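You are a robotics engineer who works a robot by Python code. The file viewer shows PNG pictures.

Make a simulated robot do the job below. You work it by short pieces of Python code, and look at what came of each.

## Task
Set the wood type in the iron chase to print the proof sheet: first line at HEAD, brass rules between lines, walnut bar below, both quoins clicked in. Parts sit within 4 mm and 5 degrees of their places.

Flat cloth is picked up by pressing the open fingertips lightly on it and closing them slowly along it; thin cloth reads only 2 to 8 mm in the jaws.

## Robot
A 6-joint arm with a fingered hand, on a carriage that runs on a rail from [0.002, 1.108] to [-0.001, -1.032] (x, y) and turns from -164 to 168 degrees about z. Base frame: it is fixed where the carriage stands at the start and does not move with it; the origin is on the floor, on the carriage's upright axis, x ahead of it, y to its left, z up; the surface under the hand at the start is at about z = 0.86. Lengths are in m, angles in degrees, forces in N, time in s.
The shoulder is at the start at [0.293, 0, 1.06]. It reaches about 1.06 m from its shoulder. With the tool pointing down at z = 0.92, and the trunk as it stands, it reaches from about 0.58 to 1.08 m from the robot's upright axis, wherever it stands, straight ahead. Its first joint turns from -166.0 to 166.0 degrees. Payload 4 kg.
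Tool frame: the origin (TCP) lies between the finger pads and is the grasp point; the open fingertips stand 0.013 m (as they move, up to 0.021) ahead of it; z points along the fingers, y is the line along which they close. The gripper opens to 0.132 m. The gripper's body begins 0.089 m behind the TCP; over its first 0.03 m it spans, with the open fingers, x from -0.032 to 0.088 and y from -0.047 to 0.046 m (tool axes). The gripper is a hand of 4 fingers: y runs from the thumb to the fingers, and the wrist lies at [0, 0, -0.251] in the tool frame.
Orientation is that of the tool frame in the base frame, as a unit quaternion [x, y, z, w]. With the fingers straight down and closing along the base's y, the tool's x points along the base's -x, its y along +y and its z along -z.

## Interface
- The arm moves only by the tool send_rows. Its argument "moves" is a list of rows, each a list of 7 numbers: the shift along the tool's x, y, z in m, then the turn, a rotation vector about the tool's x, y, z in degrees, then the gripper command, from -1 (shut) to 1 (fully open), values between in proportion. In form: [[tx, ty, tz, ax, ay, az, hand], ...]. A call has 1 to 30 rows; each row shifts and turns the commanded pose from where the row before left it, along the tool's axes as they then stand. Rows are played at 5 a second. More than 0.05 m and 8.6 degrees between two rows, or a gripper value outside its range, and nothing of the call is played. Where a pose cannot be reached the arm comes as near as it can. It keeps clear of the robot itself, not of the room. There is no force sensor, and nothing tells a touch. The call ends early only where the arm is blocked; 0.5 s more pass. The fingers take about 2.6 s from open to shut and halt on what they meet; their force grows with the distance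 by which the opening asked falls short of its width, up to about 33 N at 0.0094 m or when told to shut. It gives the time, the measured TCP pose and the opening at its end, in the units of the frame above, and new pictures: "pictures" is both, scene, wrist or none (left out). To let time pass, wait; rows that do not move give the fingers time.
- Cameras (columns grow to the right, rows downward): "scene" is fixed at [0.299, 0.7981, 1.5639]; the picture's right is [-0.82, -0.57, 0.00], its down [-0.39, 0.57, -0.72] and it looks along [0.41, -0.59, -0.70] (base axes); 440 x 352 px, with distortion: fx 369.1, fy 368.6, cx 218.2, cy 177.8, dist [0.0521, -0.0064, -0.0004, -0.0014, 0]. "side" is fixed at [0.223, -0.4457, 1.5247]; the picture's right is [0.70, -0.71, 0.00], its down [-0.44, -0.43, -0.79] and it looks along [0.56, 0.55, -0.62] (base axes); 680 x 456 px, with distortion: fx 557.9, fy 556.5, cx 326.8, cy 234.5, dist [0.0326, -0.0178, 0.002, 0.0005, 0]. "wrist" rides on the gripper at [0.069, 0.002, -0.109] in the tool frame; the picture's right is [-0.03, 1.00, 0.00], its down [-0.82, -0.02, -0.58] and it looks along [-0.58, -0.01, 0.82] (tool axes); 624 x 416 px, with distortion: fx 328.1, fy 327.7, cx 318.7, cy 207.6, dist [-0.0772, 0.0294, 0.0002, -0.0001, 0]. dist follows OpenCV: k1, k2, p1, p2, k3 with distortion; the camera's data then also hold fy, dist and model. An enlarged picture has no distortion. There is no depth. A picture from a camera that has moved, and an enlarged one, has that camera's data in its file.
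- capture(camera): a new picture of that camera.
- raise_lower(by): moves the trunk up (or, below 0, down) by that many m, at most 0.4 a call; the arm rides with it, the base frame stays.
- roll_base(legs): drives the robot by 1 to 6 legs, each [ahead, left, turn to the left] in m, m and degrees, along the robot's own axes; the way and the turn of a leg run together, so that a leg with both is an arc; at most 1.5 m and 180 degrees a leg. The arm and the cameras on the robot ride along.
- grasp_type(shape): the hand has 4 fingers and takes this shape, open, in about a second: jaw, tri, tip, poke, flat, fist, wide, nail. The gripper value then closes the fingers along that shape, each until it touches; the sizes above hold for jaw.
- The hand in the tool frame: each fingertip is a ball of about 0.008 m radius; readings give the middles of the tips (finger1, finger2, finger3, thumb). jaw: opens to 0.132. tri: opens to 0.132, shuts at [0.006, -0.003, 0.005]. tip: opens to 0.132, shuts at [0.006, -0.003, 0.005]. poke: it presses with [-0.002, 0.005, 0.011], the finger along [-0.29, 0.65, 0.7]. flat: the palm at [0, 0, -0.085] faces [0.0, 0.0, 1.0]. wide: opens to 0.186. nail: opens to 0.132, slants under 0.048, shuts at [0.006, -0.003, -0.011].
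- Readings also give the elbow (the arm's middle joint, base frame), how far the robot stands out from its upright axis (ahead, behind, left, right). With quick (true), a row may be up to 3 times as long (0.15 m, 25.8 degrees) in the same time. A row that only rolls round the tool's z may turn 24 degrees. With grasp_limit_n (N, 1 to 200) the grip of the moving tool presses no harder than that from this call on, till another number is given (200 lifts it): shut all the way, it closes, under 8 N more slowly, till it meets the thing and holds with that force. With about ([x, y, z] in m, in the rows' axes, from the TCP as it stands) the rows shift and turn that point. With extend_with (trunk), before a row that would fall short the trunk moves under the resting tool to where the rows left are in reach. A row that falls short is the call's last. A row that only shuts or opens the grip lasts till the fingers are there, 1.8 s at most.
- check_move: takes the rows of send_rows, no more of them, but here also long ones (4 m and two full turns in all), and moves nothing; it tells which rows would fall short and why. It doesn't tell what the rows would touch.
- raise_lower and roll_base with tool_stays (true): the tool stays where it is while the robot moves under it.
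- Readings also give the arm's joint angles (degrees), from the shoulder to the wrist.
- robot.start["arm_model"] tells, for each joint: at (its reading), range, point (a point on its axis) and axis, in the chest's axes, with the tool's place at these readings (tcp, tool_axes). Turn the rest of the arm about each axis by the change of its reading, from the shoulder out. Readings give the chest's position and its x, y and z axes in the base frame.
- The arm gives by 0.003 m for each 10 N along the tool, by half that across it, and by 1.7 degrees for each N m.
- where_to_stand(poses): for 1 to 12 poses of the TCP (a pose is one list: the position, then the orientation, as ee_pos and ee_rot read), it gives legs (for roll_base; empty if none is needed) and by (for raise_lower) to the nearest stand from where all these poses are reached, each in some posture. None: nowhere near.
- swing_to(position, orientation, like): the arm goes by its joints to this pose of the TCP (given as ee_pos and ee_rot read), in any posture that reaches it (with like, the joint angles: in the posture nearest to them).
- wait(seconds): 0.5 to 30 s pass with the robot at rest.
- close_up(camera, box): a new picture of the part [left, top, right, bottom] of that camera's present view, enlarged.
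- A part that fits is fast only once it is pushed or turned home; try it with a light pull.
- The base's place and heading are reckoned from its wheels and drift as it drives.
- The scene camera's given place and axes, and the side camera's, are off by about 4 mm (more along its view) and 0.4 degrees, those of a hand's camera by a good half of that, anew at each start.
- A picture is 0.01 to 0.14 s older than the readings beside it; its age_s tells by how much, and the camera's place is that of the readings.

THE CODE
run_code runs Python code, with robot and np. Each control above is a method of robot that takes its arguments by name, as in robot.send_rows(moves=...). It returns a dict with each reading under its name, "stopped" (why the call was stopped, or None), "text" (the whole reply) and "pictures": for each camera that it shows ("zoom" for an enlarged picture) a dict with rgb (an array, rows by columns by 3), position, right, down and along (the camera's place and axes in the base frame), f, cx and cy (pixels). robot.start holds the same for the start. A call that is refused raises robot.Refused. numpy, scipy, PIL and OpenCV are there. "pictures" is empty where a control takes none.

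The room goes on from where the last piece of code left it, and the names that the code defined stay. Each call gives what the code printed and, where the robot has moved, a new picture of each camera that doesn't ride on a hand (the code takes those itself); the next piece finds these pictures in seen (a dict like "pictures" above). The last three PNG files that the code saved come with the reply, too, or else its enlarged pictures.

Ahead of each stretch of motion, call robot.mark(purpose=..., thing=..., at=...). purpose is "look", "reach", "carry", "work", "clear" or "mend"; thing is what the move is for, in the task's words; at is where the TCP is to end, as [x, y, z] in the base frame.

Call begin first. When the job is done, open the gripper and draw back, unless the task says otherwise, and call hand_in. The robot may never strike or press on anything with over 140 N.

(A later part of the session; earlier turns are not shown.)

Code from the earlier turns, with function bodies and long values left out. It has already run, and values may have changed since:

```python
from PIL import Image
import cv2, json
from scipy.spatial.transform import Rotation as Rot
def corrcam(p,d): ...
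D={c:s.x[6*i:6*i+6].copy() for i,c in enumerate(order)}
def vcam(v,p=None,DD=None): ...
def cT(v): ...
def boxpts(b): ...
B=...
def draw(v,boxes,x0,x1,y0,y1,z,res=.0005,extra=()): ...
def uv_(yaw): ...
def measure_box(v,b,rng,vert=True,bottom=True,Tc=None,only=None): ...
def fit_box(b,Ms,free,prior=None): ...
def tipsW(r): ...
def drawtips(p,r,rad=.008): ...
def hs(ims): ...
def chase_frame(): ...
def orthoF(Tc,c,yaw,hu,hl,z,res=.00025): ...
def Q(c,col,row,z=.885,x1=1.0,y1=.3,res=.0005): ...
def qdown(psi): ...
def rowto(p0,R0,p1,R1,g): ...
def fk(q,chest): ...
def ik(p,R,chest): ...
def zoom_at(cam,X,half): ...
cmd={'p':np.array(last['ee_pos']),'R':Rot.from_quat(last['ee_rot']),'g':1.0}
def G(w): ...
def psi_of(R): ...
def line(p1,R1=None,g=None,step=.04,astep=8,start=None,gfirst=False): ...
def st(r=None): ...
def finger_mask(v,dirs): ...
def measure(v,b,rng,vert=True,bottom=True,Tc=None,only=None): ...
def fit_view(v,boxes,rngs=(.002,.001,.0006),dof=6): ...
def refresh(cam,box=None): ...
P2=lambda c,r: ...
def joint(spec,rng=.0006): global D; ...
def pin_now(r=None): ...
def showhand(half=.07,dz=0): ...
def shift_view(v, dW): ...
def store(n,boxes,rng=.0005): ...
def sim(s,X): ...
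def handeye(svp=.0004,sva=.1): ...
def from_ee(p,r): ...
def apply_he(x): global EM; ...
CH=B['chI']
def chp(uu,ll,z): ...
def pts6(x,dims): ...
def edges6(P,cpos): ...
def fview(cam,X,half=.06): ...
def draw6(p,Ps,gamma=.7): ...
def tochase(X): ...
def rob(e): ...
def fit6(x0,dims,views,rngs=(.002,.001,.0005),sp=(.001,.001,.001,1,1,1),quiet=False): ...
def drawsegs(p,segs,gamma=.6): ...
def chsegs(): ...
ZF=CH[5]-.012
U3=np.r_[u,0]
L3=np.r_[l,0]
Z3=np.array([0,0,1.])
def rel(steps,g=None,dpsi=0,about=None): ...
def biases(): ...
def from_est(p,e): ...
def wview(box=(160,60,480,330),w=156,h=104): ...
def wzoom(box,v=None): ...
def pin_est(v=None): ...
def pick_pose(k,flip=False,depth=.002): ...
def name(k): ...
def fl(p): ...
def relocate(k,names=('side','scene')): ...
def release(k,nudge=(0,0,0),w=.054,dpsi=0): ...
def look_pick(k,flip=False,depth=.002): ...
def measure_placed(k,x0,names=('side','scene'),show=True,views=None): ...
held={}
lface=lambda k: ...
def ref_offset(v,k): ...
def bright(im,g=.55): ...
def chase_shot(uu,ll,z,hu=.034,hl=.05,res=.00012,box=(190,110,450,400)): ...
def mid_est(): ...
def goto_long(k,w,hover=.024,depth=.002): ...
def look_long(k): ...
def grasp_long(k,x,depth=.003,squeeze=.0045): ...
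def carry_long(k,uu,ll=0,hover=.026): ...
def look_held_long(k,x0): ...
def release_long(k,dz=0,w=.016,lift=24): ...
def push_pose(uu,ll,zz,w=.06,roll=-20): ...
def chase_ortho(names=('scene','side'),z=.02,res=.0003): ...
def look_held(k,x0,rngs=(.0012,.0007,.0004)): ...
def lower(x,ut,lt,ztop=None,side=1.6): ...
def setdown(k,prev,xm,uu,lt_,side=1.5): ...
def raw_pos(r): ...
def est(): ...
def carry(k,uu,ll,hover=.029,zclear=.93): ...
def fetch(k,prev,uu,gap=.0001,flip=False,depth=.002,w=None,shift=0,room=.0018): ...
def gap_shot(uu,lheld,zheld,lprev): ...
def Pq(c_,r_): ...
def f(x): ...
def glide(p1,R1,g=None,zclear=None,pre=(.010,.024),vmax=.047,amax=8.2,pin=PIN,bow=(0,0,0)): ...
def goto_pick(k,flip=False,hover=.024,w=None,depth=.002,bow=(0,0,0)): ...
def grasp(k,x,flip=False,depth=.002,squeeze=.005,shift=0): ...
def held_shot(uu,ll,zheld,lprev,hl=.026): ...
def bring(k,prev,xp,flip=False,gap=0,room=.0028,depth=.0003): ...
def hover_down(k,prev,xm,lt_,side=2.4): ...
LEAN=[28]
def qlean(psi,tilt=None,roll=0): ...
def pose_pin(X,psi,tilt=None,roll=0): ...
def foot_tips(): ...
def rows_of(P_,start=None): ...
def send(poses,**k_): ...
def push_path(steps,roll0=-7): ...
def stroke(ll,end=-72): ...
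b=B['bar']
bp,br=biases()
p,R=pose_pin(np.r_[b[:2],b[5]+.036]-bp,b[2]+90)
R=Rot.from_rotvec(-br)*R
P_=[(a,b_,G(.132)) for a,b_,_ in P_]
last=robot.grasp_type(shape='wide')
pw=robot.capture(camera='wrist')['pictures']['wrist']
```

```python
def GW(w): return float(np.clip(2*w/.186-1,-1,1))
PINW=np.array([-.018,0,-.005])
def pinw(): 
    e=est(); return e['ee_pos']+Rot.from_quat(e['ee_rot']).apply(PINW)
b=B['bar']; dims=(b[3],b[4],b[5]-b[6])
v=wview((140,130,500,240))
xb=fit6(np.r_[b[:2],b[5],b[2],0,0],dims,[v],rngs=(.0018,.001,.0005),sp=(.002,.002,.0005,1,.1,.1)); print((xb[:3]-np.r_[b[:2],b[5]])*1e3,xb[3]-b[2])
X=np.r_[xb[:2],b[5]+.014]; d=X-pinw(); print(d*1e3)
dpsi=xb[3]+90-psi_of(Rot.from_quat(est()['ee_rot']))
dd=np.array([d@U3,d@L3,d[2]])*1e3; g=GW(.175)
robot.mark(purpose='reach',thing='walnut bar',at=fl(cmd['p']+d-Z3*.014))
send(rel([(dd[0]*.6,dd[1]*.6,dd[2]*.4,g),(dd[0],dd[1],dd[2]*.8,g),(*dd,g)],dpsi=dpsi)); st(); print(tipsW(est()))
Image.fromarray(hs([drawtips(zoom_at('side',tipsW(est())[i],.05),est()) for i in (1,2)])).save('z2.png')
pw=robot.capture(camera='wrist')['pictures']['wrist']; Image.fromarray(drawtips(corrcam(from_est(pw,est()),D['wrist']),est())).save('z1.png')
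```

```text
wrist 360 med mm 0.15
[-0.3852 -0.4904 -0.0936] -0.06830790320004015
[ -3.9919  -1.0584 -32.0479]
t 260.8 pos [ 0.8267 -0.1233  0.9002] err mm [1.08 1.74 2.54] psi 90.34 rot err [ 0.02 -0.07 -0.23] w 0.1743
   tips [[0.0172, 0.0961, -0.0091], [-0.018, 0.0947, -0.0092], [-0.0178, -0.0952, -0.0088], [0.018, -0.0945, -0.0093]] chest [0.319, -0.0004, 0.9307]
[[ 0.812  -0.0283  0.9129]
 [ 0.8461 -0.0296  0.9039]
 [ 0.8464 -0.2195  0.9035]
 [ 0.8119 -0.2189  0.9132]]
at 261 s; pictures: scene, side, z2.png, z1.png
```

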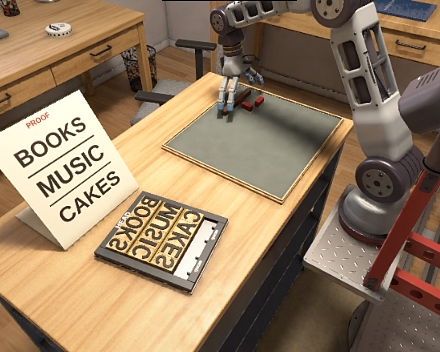

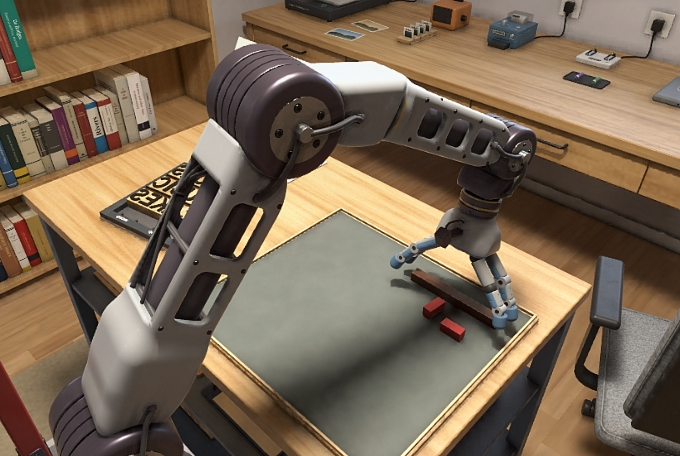

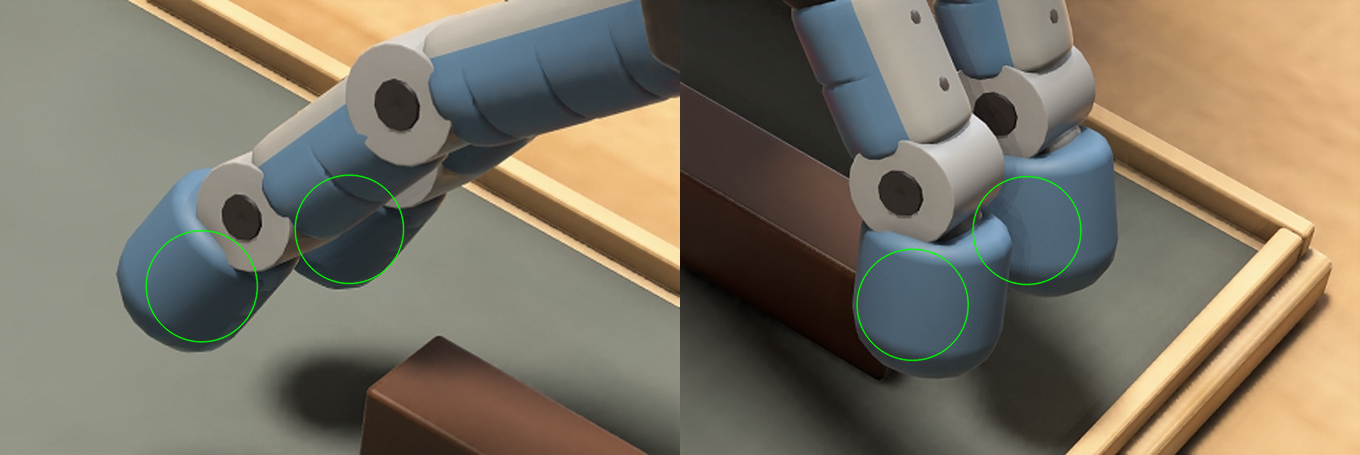

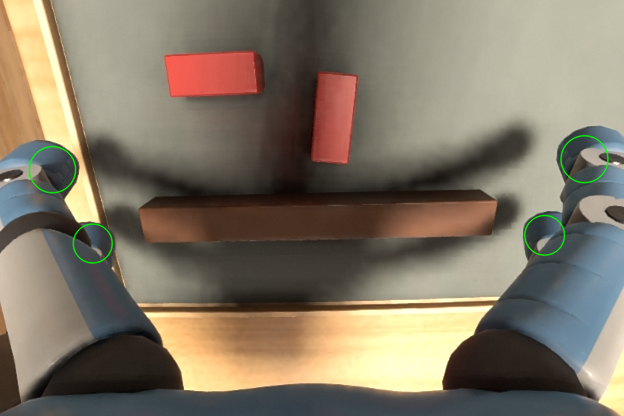

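```python
PINW=np.array([-.018,0,-.0055])
v=wview((120,160,520,270))
xb=fit6(xb,dims,[v],rngs=(.0015,.0008,.0005),sp=(.002,.002,.0005,1,.1,.1)); print((xb[:3]-np.r_[b[:2],b[5]])*1e3,xb[3]-b[2])
X=np.r_[xb[:2],b[5]+.0015]+[.0004,0,0]; d=X-pinw(); dd=np.array([d@U3,d@L3,d[2]])*1e3; print(dd)
gc=GW(.1595)
send(rel([(dd[0],dd[1],dd[2]*.6),tuple(dd),tuple(dd),(*dd,gc),(*dd,gc)])); st(); print(tipsW(est()),b[5])
Re=Rot.from_quat(est()['ee_rot']); held.update(k='bar',flip=False,off=Re.inv().apply(np.r_[xb[:2],b[5]]-pinw()))
t=np.array(last['fingertips']); gap=t[1,1]-t[2,1]-.016; print(gap)
assert .160<gap<.168
robot.mark(purpose='carry',thing='walnut bar',at=fl(chp(-.074,0,ZF+.024)-qlean(CH[2]+90).apply(PINW)))
send(rel([(0,0,6),(0,0,16),(0,0,28)])); st()
x0=np.r_[pinw()+Rot.from_quat(est()['ee_rot']).apply(held['off']),xb[3],0,0]
v=wview((100,170,540,290)); vs=[fview('side',x0[:3],.11),fview('scene',x0[:3],.11)]
xh_=fit6(x0,dims,[v]+vs,rngs=(.0015,.0008,.0005),sp=(.002,.002,.002,1,1,4)); print((xh_[:3]-x0[:3])*1e3,xh_[3:])
Image.fromarray(hs([draw6(p_,[pts6(xh_,dims)]) for p_ in (wzoom((40,80,600,400)),cT(vs[0])[0])])).save('z1.png')
```

```text
wrist 360 med mm 0.09
[-0.0591  0.0889  0.0402] -0.08850232683713898
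[  1.3165  -0.2116 -13.3932]
t 262.8 pos [ 0.8274 -0.1245  0.8862] err mm [0.45 0.49 1.94] psi 90.23 rot err [ 0.01 -0.07 -0.12] w 0.1591
   tips [[0.018, 0.0869, -0.0027], [-0.0175, 0.0898, -0.0052], [-0.0179, -0.0896, -0.0045], [0.0181, -0.0866, -0.0032]] chest [0.319, -0.0004, 0.9307]
[[ 0.8109 -0.0377  0.8933]
 [ 0.8459 -0.0348  0.8866]
 [ 0.8465 -0.2142  0.8858]
 [ 0.8114 -0.2112  0.8938]] 0.8854264103823121
0.1634
t 263.9 pos [ 0.8273 -0.1236  0.9137] err mm [0.35 1.39 1.44] psi 90.34 rot err [ 0.02 -0.07 -0.23] w 0.1613
   tips [[0.0177, 0.0881, -0.0036], [-0.0175, 0.0898, -0.0052], [-0.0183, -0.0895, -0.0043], [0.0179, -0.0869, -0.0038]] chest [0.319, -0.0004, 0.9307]
    wrist 325 med mm 0.08    side 282 med mm 0.1    scene 203 med mm 0.38
[-1.5294  1.829   0.5512] [-0.0081  0.1563 -0.0243]
at 264 s; pictures: scene, side, z1.png
```

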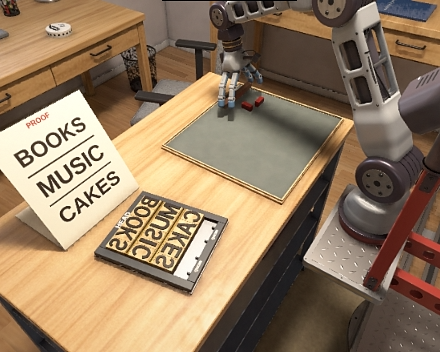

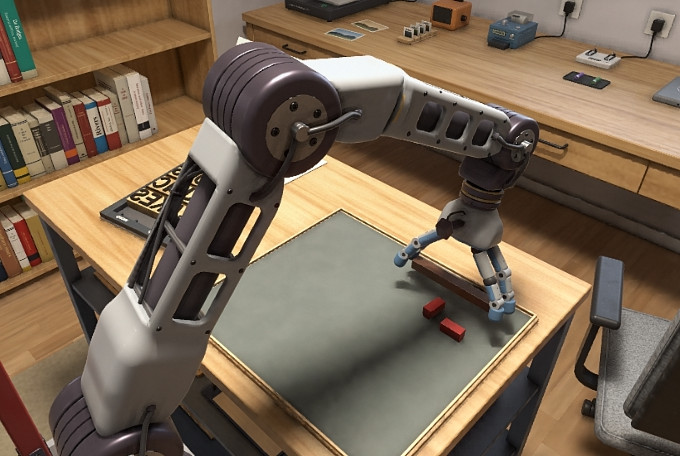

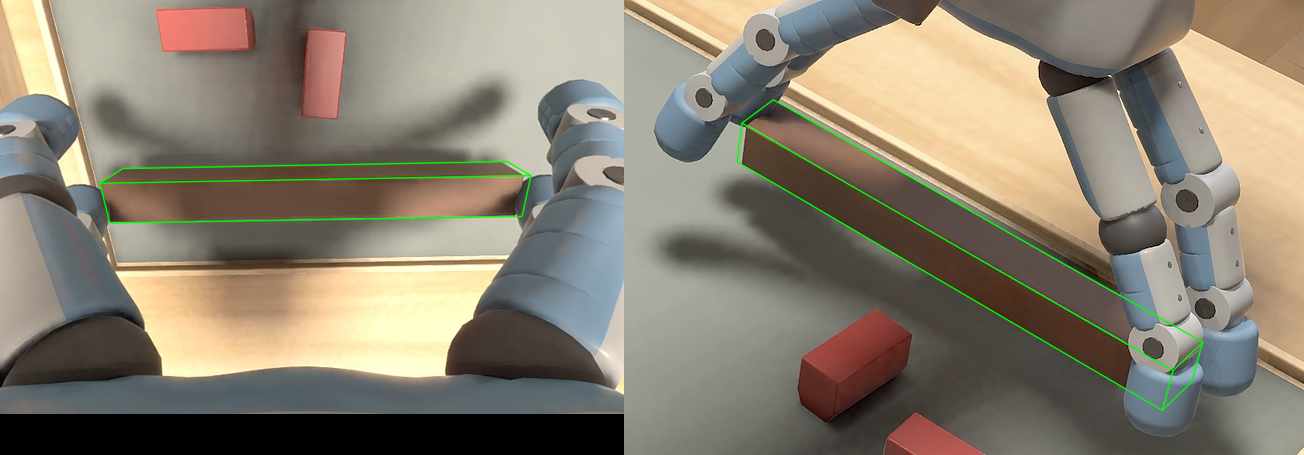

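```python
bp,br=biases(); R=qlean(CH[2]+90)
top=chp(-.0775,0,ZF+.045); p=top-R.apply(held['off']+PINW)-bp; R=Rot.from_rotvec(-br)*R
P_=glide(p,R,zclear=.925,pre=(),pin=PINW,vmax=.042)
print(robot.check_move(moves=rows_of(P_+[(p-Z3*.025,R,cmd['g'])]))['text'])
send(P_); st()
def bar_shot(z):
    v=wview((70,150,570,330),125,83); Tc=cT(v)
    ims=[bright(orthoF(Tc,chp(-.078,ll,0),CH[2],.03,.022,ZF+zz,.0001)) for ll,zz in ((.085,z),(.085,.012),(-.085,z),(-.085,.012))]
    Image.fromarray(hs(ims)).save('z2.png'); print('cam',tochase(vcam(v)['position'])*1e3); return v
def look_bar():
    x0=np.r_[pinw()+Rot.from_quat(est()['ee_rot']).apply(held['off']),CH[2],0,0]
    vs=[fview('side',x0[:3]+L3*s,.06) for s in (-.05,.05)]+[fview('scene',x0[:3]+L3*s,.06) for s in (-.05,.05)]
    xf=fit6(x0,dims,vs,rngs=(.0015,.0008,.0005),sp=(.002,.002,.001,1,.5,2)); print('expected',tochase(x0)*1e3,'fixed',np.round(tochase(xf)*1e3,2),np.round(xf[3:]-[CH[2],0,0],2))
    v=bar_shot(tochase(xf)[2])
    xw=fit6(xf,dims,[v],rngs=(.0012,.0006),sp=(.002,.002,.0005,1,.2,1)); print('wrist',np.round(tochase(xw)*1e3,2),np.round(xw[3:]-[CH[2],0,0],2))
    Image.fromarray(hs([draw6(cT(v_)[0],[pts6(xf,dims)]) for v_ in (vs[0],vs[2],vs[3])])).save('z1.png')
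    Image.fromarray(drawsegs(wzoom((40,80,600,400)),chsegs())).save('z3.png')
    return xf,xw
xf,xw=look_bar()
```

```text
every row is in reach
fingertips at the last pose, as now bent (base frame): [[0.561, 0.507, 0.893], [0.595, 0.516, 0.886], [0.63, 0.34, 0.885], [0.596, 0.335, 0.894]]
t 267.6 pos [0.5955 0.424  0.9101] err mm [1.96 0.81 0.83] psi 101.45 rot err [-0.13  0.23 -0.14] w 0.1613
   tips [[0.0177, 0.0881, -0.0036], [-0.018, 0.0888, -0.0036], [-0.0186, -0.0878, -0.0032], [0.0179, -0.0869, -0.0038]] chest [0.319, -0.0004, 0.9307]
    side 396 med mm 0.13    scene 241 med mm 0.09
expected [-76.402    0.4978  43.9392] fixed [-76.35   1.01  41.69] [-0.11  0.67  0.03]
cam [-133.9582    2.6498  169.2153]
    wrist 333 med mm 0.03
wrist [-76.73   0.58  41.2 ] [0.   0.69 1.58]
at 268 s; pictures: scene, side, z2.png, z1.png, z3.png
```

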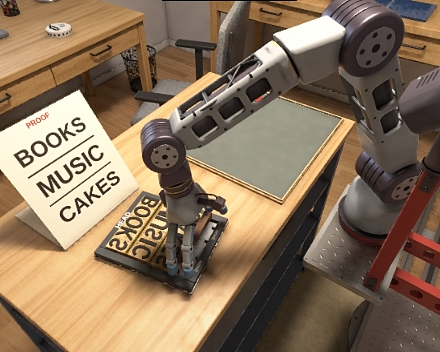

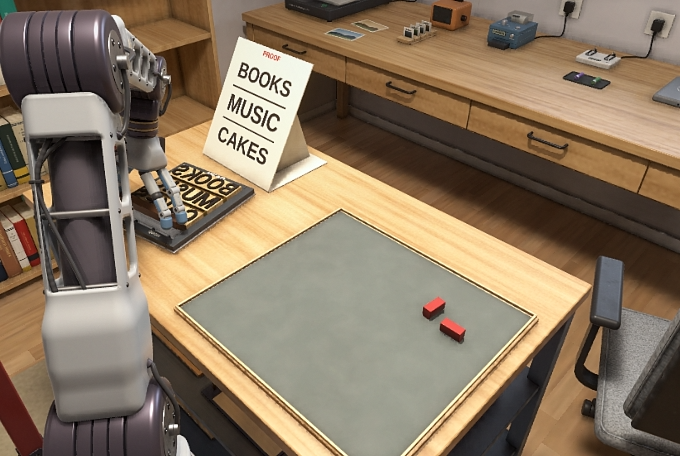

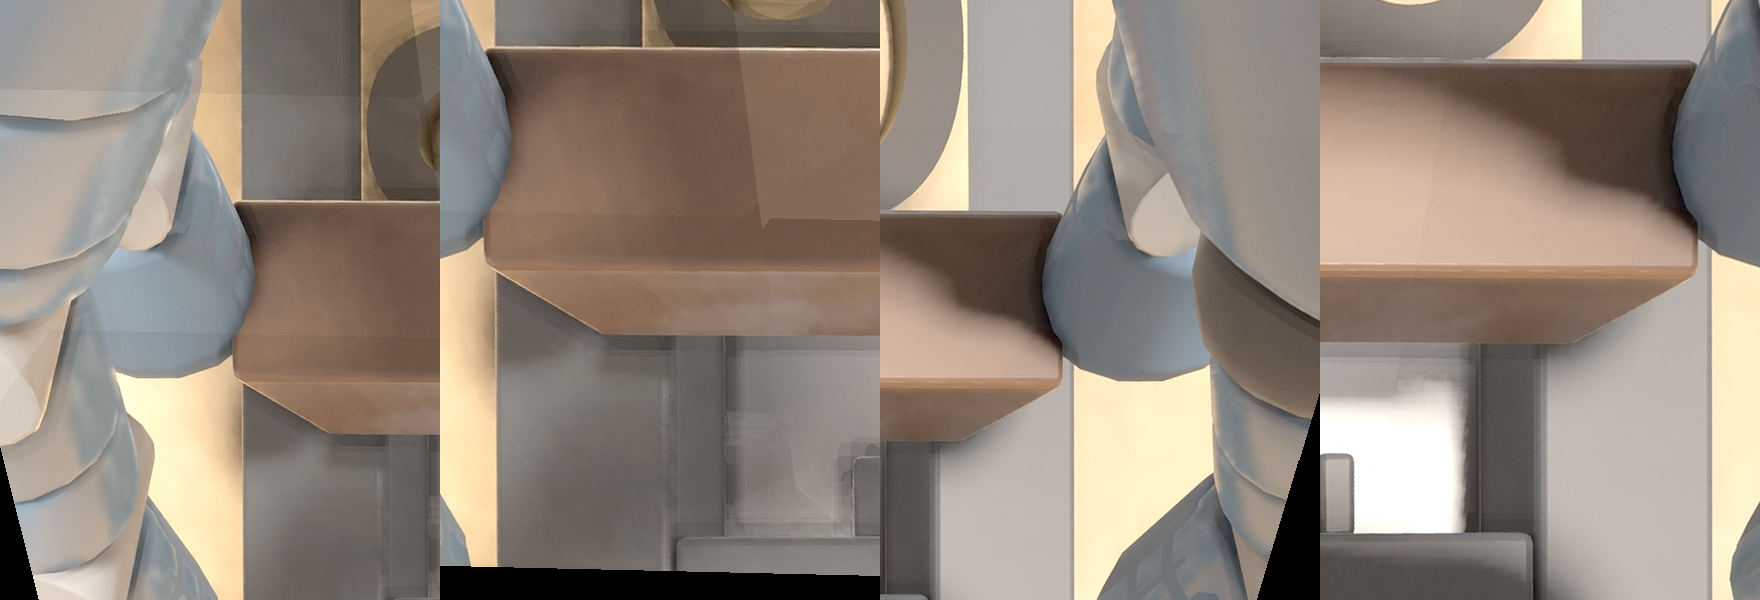

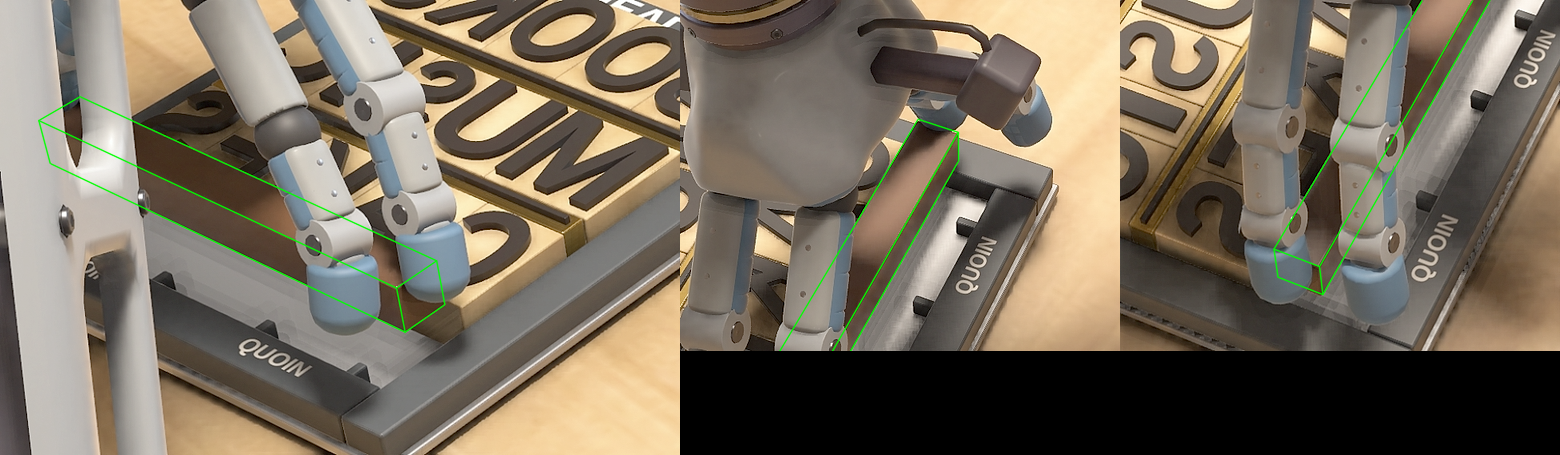

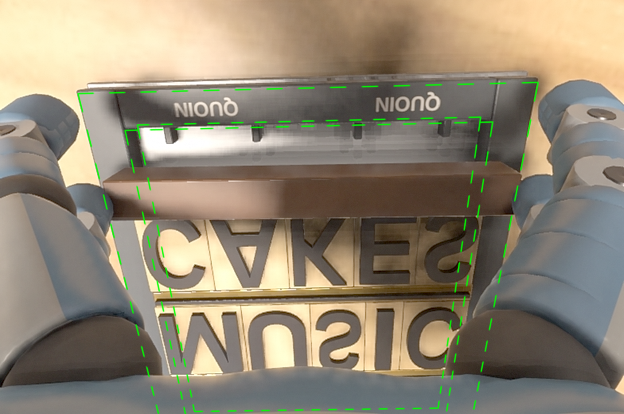

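```python
held['off']=Rot.from_quat(est()['ee_rot']).inv().apply(xw[:3]*.5+xf[:3]*.5-pinw())
send(rel([(0,-1.2,-4),(0,-1.2,-9.3)])); st()
xf,xw=look_bar()
```

```text
t 268.3 pos [0.5954 0.4226 0.9002] err mm [1.63 0.59 0.23] psi 101.32 rot err [-0.27  0.34 -0.04] w 0.1607
   tips [[0.0177, 0.0881, -0.0036], [-0.018, 0.0888, -0.0036], [-0.0186, -0.0878, -0.0032], [0.0179, -0.0869, -0.0038]] chest [0.319, -0.0004, 0.9307]
    side 368 med mm 0.09    scene 241 med mm 0.11
expected [-77.2219  -0.1815  32.0743] fixed [-77.21   0.29  32.74] [-0.13  0.74  0.31]
cam [-134.5521    1.5989  159.8876]
    wrist 333 med mm 0.03
wrist [-77.46  -0.36  31.66] [0.01 0.71 1.69]
at 268 s; pictures: scene, side, z2.png, z1.png, z3.png
```

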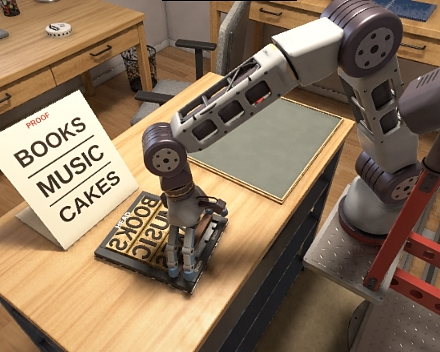

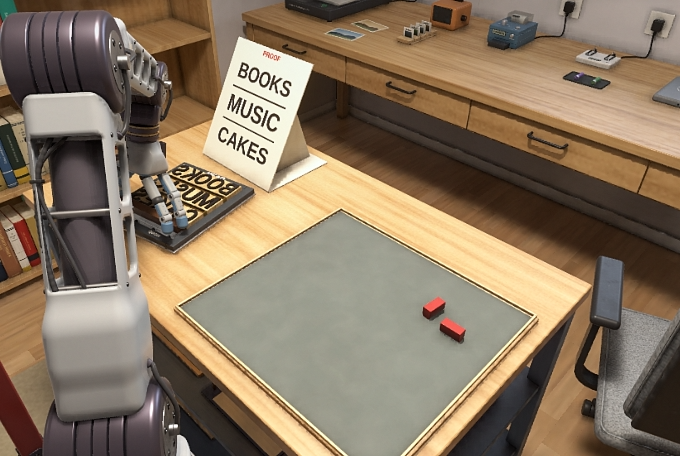

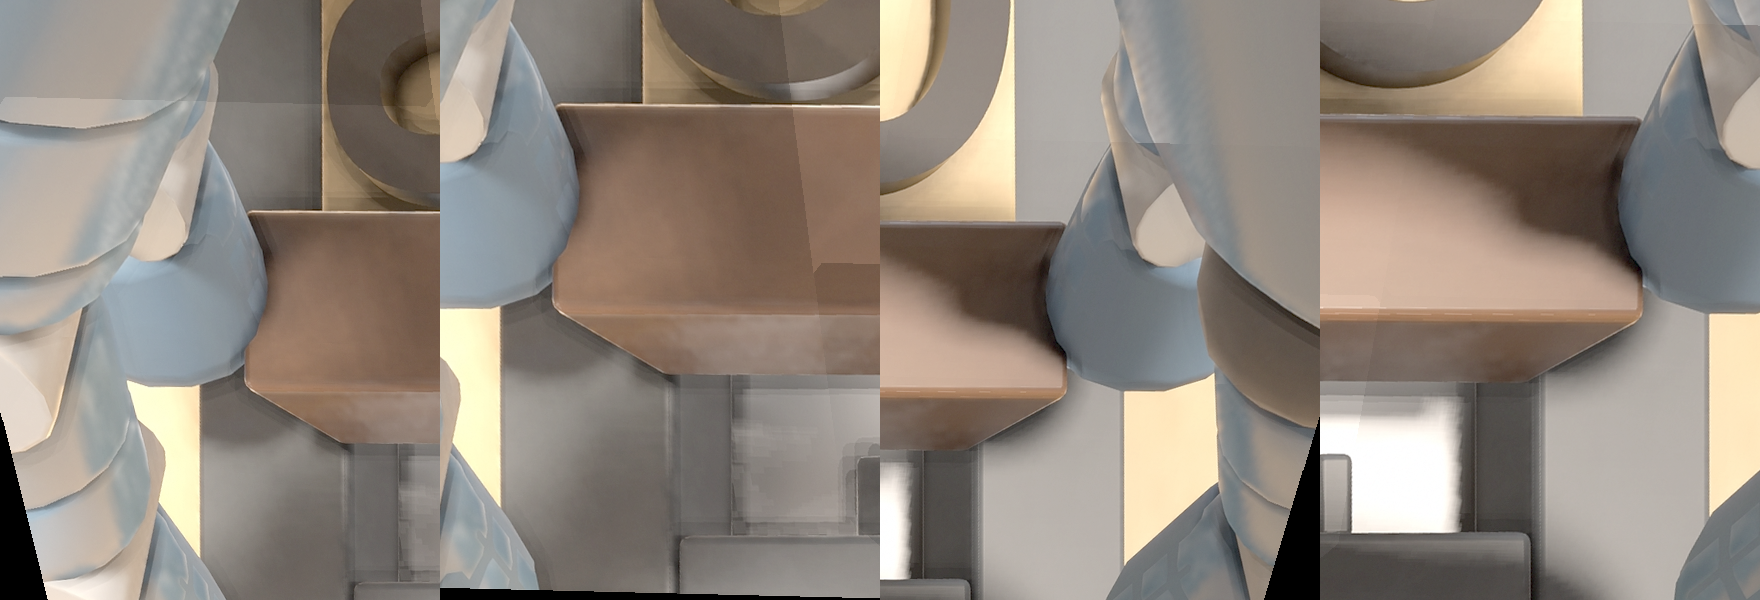

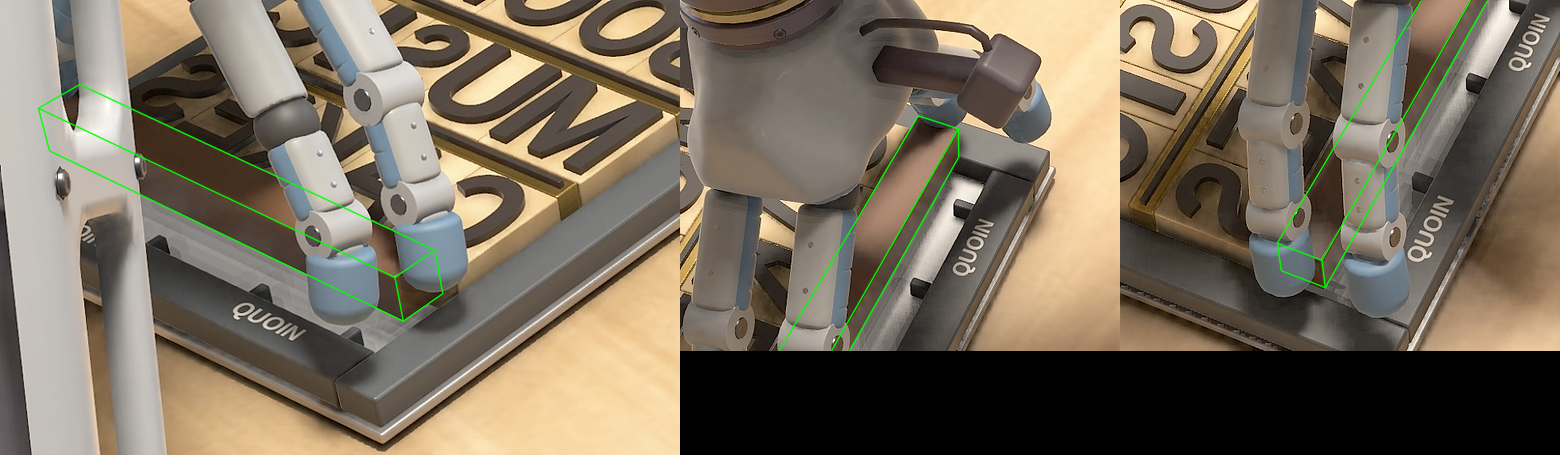

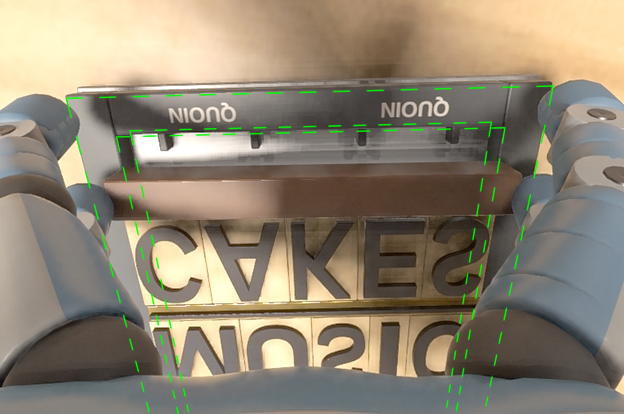

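```python
send(rel([(.3,0,-3),(.8,0,-6),(1.5,0,-8.5),(3,0,-8.5),(4.5,0,-8.5)])); st()
xf,xw=look_bar()
```

```text
t 269.7 pos [0.5986 0.4227 0.8932] err mm [ 0.42 -0.2   1.73] psi 101.34 rot err [-0.14  0.24 -0.03] w 0.1608
   tips [[0.0177, 0.0881, -0.0036], [-0.0186, 0.0885, -0.003], [-0.0174, -0.0892, -0.0036], [0.0179, -0.0869, -0.0038]] chest [0.3189, -0.0003, 0.9307]
    side 376 med mm 0.12    scene 247 med mm 0.11
expected [-73.1077  -0.6758  24.4983] fixed [-73.56  -1.12  24.26] [0.2  0.18 1.95]
cam [-130.4839    1.1877  152.2901]
    wrist 334 med mm 0.03
wrist [-73.47  -1.44  23.93] [0.19 0.17 3.31]
at 270 s; pictures: scene, side, z2.png, z1.png, z3.png
```

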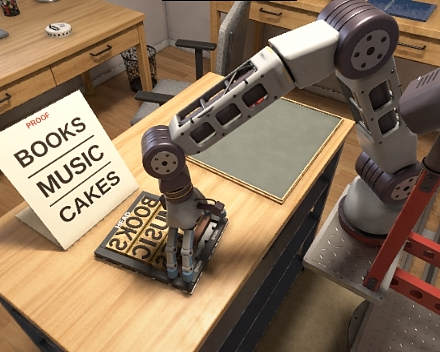

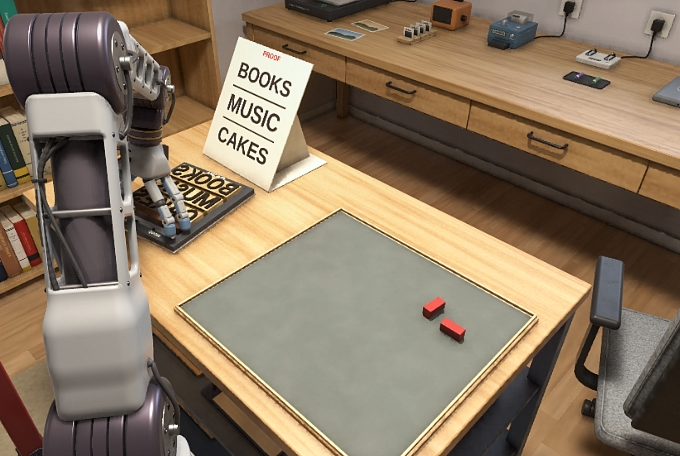

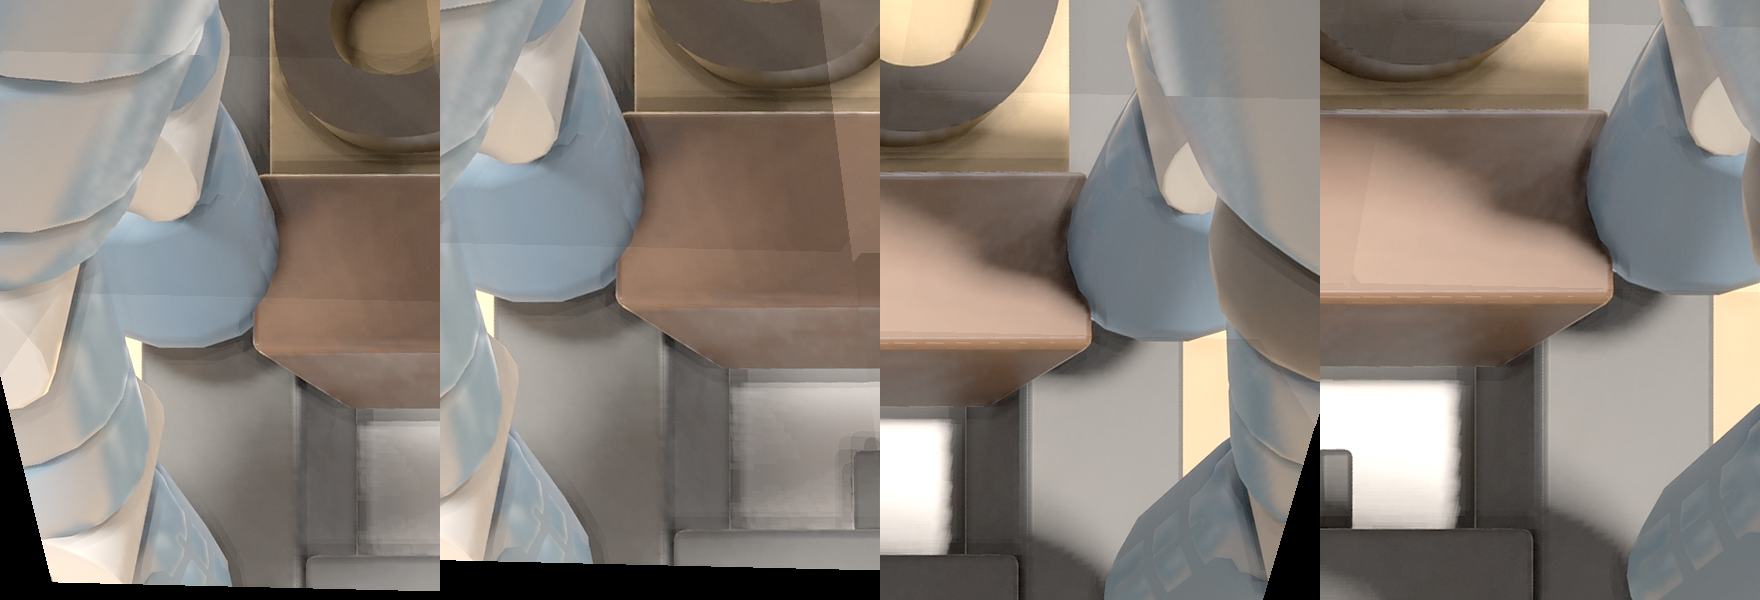

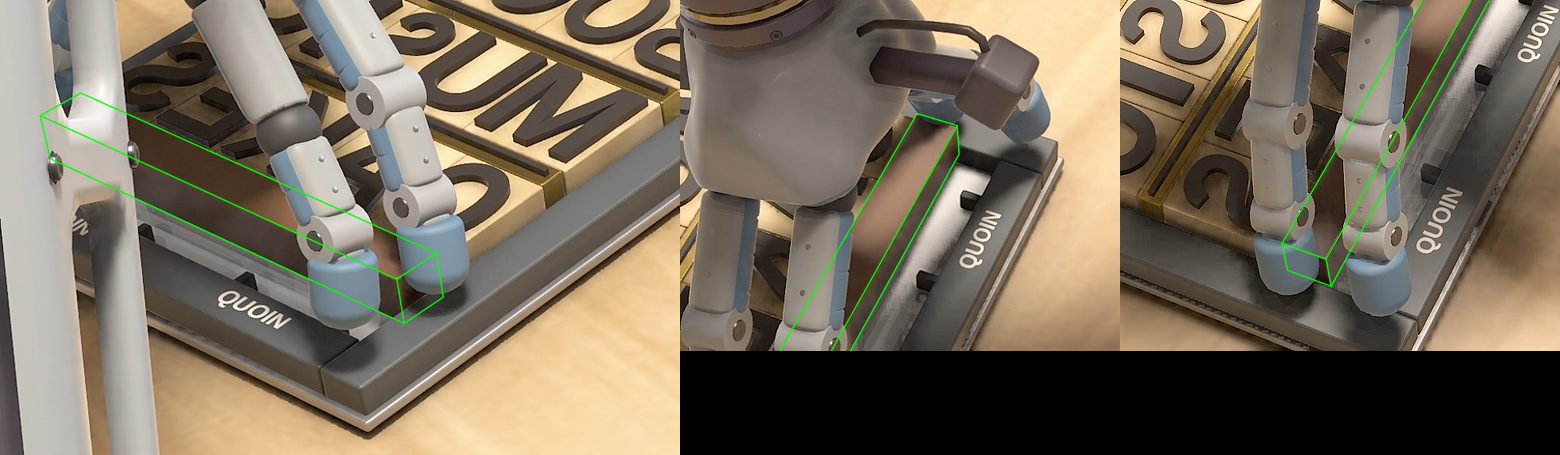

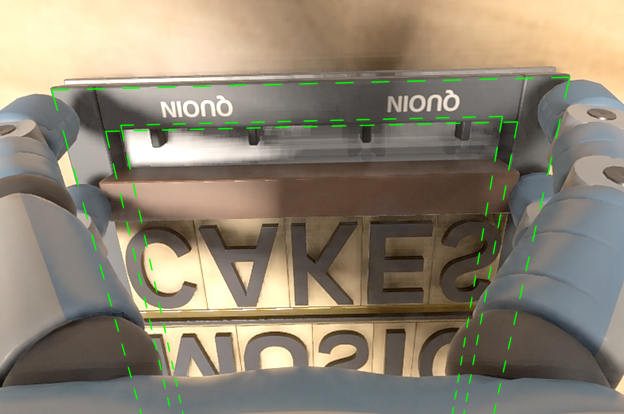

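```python
g=GW(.172)
robot.mark(purpose='clear',thing='walnut bar',at=fl(cmd['p']+[0,0,.03]))
send(rel([(0,0,0,g),(0,0,0,g),(0,0,0,g),(0,0,12,g),(0,0,30,g)])); st()
x0=np.r_[chp(-.0735,-.001,ZF+.0175),CH[2],0,0]
v=wview((110,110,530,300)); 
xbar=fit6(x0,dims,[v,fview('scene',x0[:3],.1)],rngs=(.0015,.0008,.0005),sp=(.002,.002,.0005,1,.2,1)); print(tochase(xbar)*1e3,xbar[3:]-[CH[2],0,0])
Image.fromarray(bright(orthoF(cT(v),chp(-.085,0,0),CH[2],.04,.105,ZF+.0175,.00015),.75)).save('z1.png')
Image.fromarray(bright(orthoF(cT(v),chp(-.085,0,0),CH[2],.04,.105,ZF+.012,.00015),.75)).save('z2.png'); print(tochase(vcam(v)['position'])*1e3)
```

```text
t 271.6 pos [0.6001 0.4213 0.9221] err mm [ 1.92 -1.6   0.63] psi 101.21 rot err [-0.15  0.11  0.1 ] w 0.1728
   tips [[0.0181, 0.0945, -0.0082], [-0.018, 0.0939, -0.0072], [-0.0181, -0.0936, -0.0077], [0.0179, -0.0935, -0.0082]] chest [0.319, -0.0004, 0.9307]
    wrist 357 med mm 0.15    scene 217 med mm 0.58
[-74.5946  -0.7422  17.5867] [-0.3445 -0.229   1.7905]
[-130.047     0.0433  182.0335]
at 272 s; pictures: scene, side, z1.png, z2.png
```

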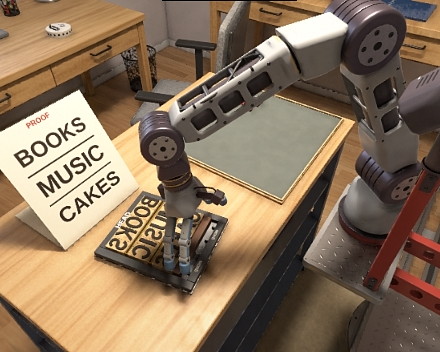

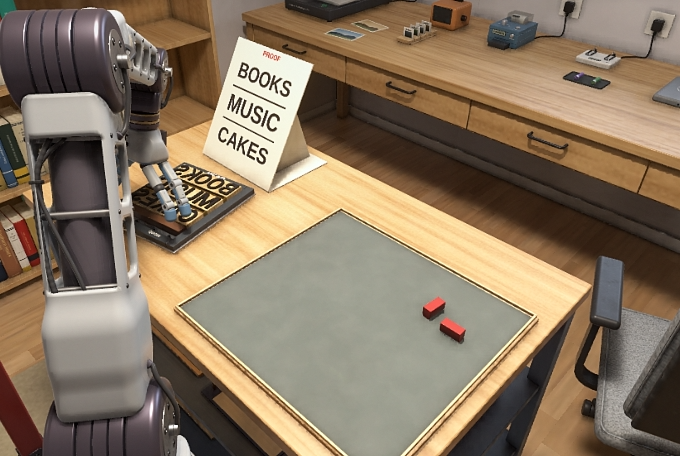

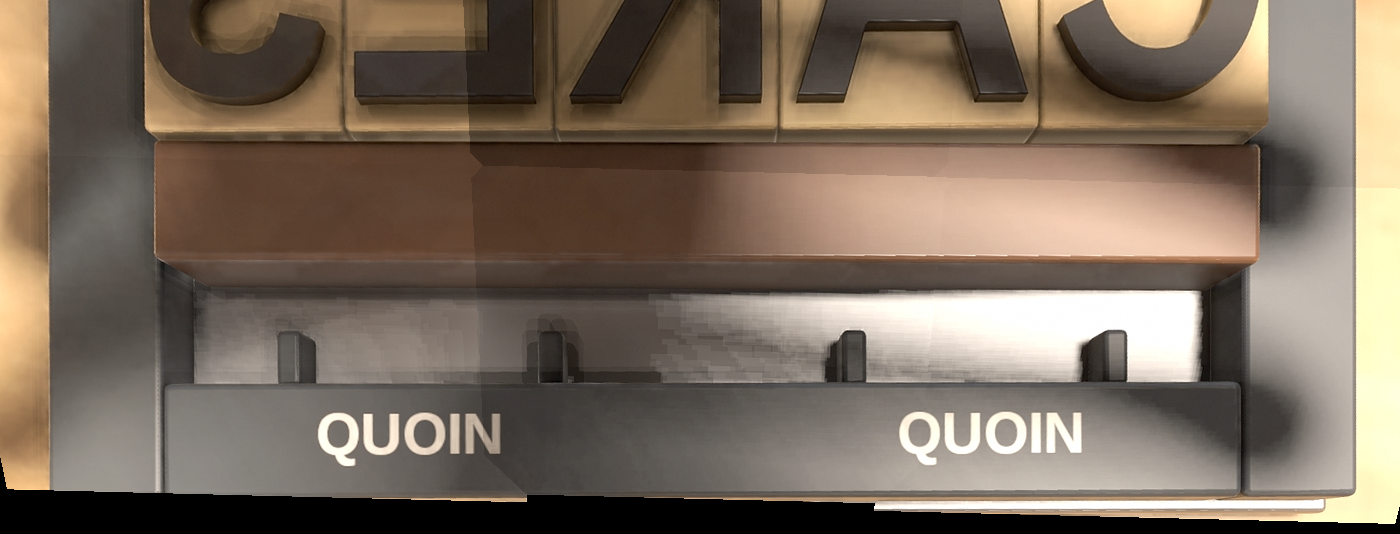

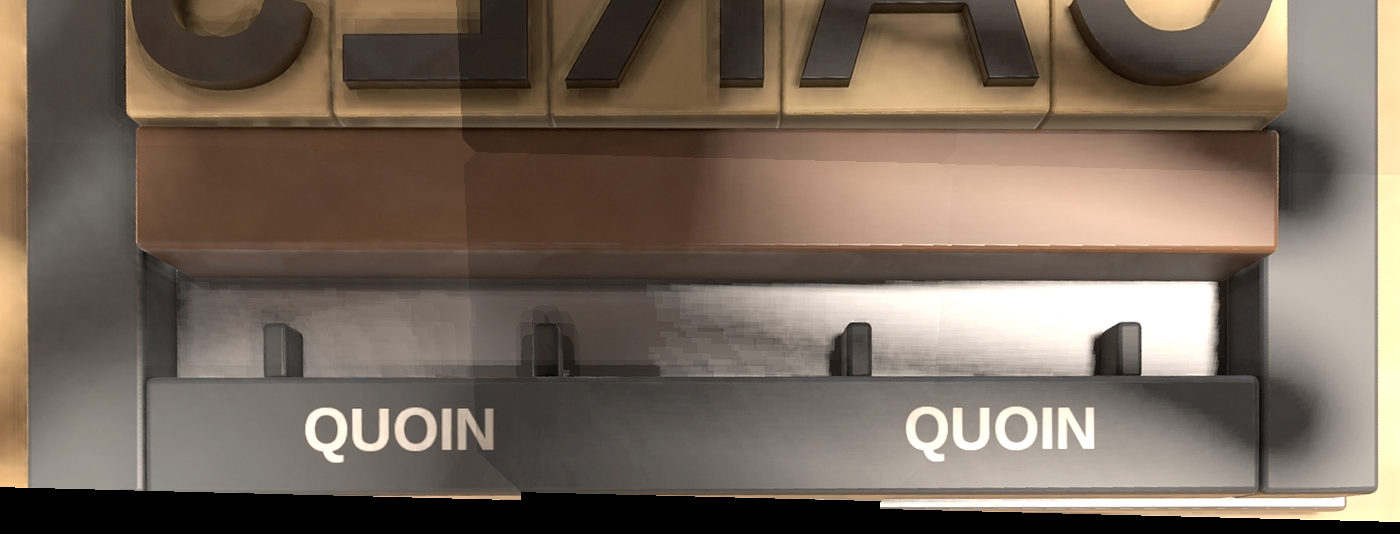

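```python
im=chase_ortho(); Image.fromarray(im).save('z1.png') if isinstance(im,np.ndarray) else im.save('z1.png')
z=zoom_at('side',[0.79,-0.14,0.88],.07); Image.fromarray(bright(z['rgb'],.8)).save('z2.png')
a=robot.capture(camera='scene')['pictures']['scene']['rgb']; b=robot.capture(camera='side')['pictures']['side']['rgb']
Image.fromarray(hs([cv2.resize(a,(570,456)),b])).save('z3.png')
```

```text
at 272 s; pictures: z1.png, z2.png, z3.png
```

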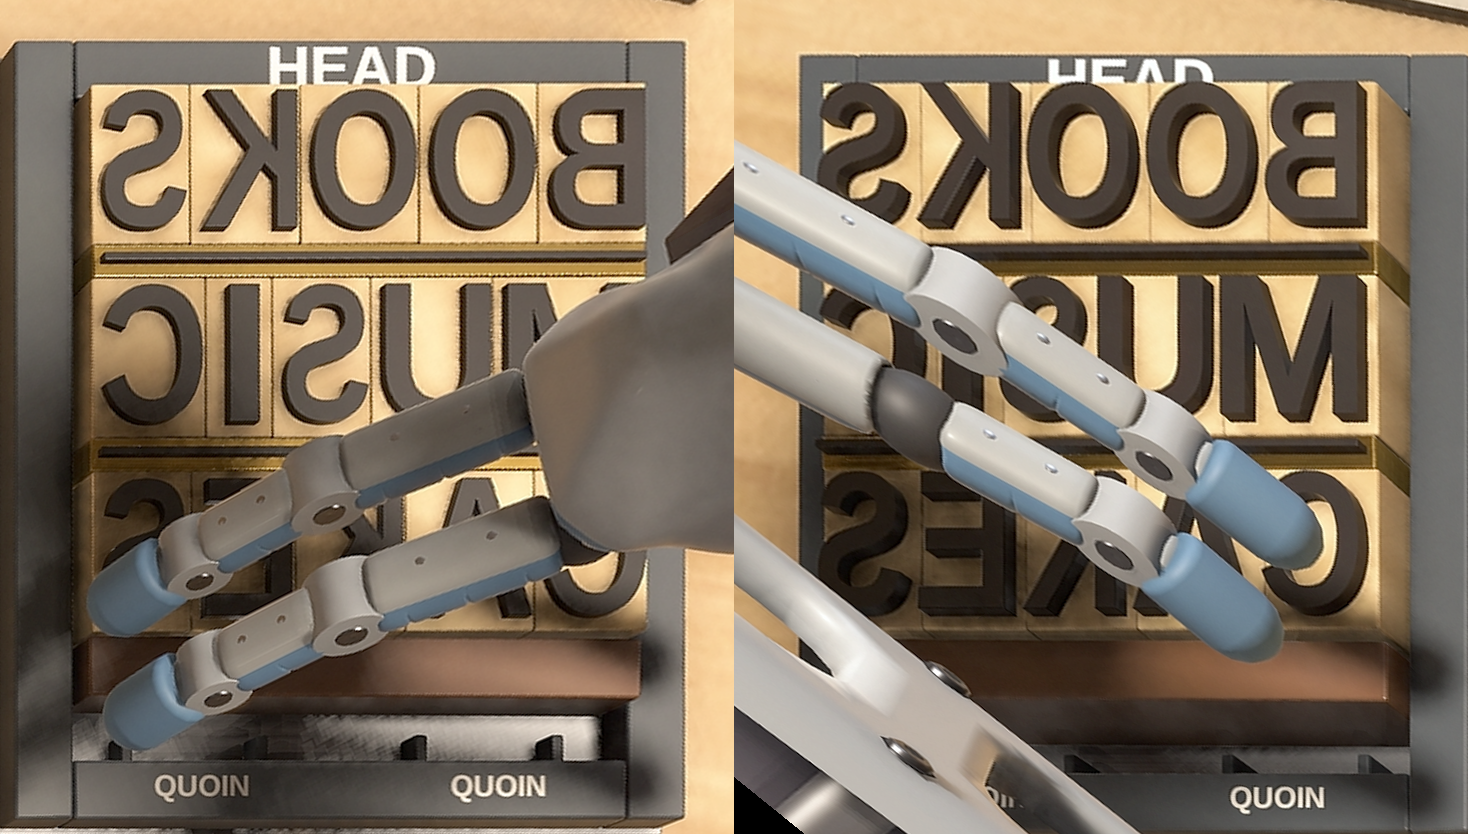

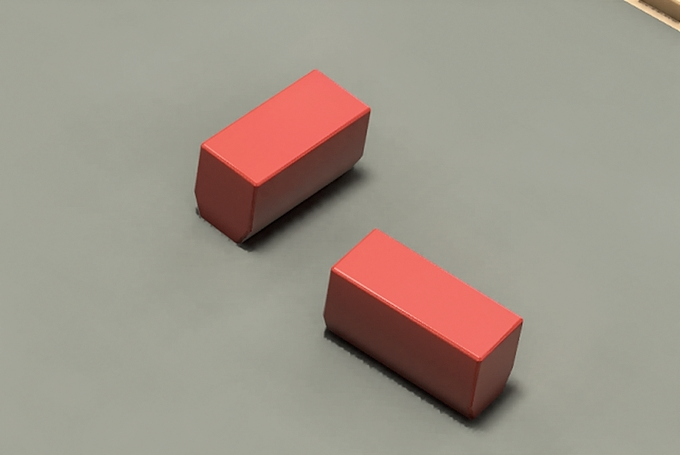

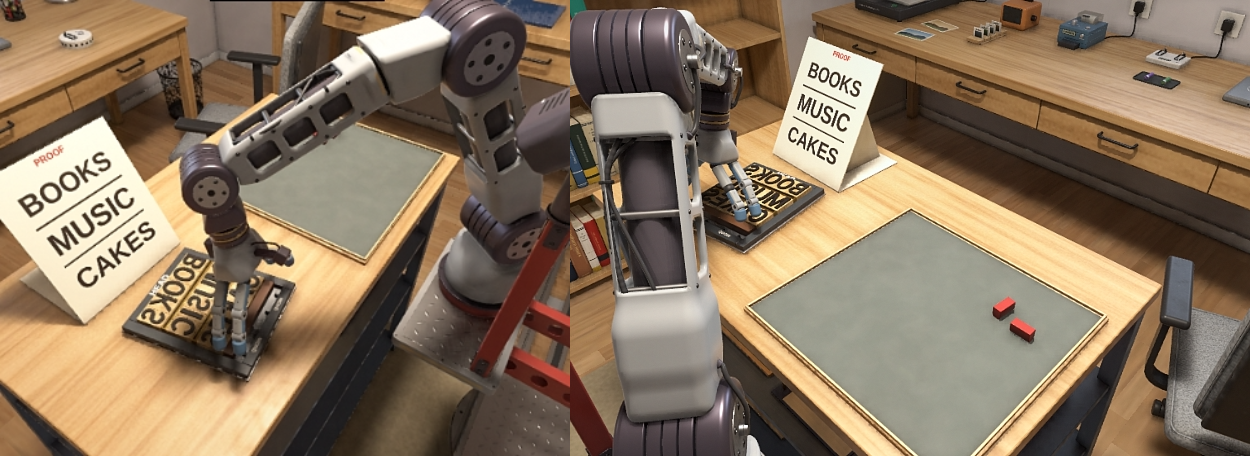

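```python
za=zoom_at('side',np.r_[B['q1'][:2],0.878],.03); zb=zoom_at('side',np.r_[B['q2'][:2],0.878],.03)
Image.fromarray(hs([bright(za['rgb'],.7),bright(zb['rgb'],.7)])).save('z1.png')
w=robot.capture(camera='wrist')['pictures']['wrist']['rgb']; Image.fromarray(bright(cv2.resize(w,None,fx=2,fy=2,interpolation=cv2.INTER_CUBIC),.6)).save('z2.png')
for k in ('q1','q2'):
    x,vs=relocate(k,('side',)); print(k,x,B[k])
```

```text
    side 101 med mm 0.09
q1 [ 0.8003 -0.1166  0.8874 84.5317  0.0081  0.0099] [ 0.8004 -0.1164 84.0948  0.0358  0.0158  0.8874  0.8683]
    side 115 med mm 0.09
q2 [ 0.7815 -0.1646  0.8874  0.2645  0.0158 -0.0077] [ 0.7815 -0.1644  0.0739  0.0357  0.0157  0.8874  0.8683]
at 272 s; pictures: z1.png, z2.png
```

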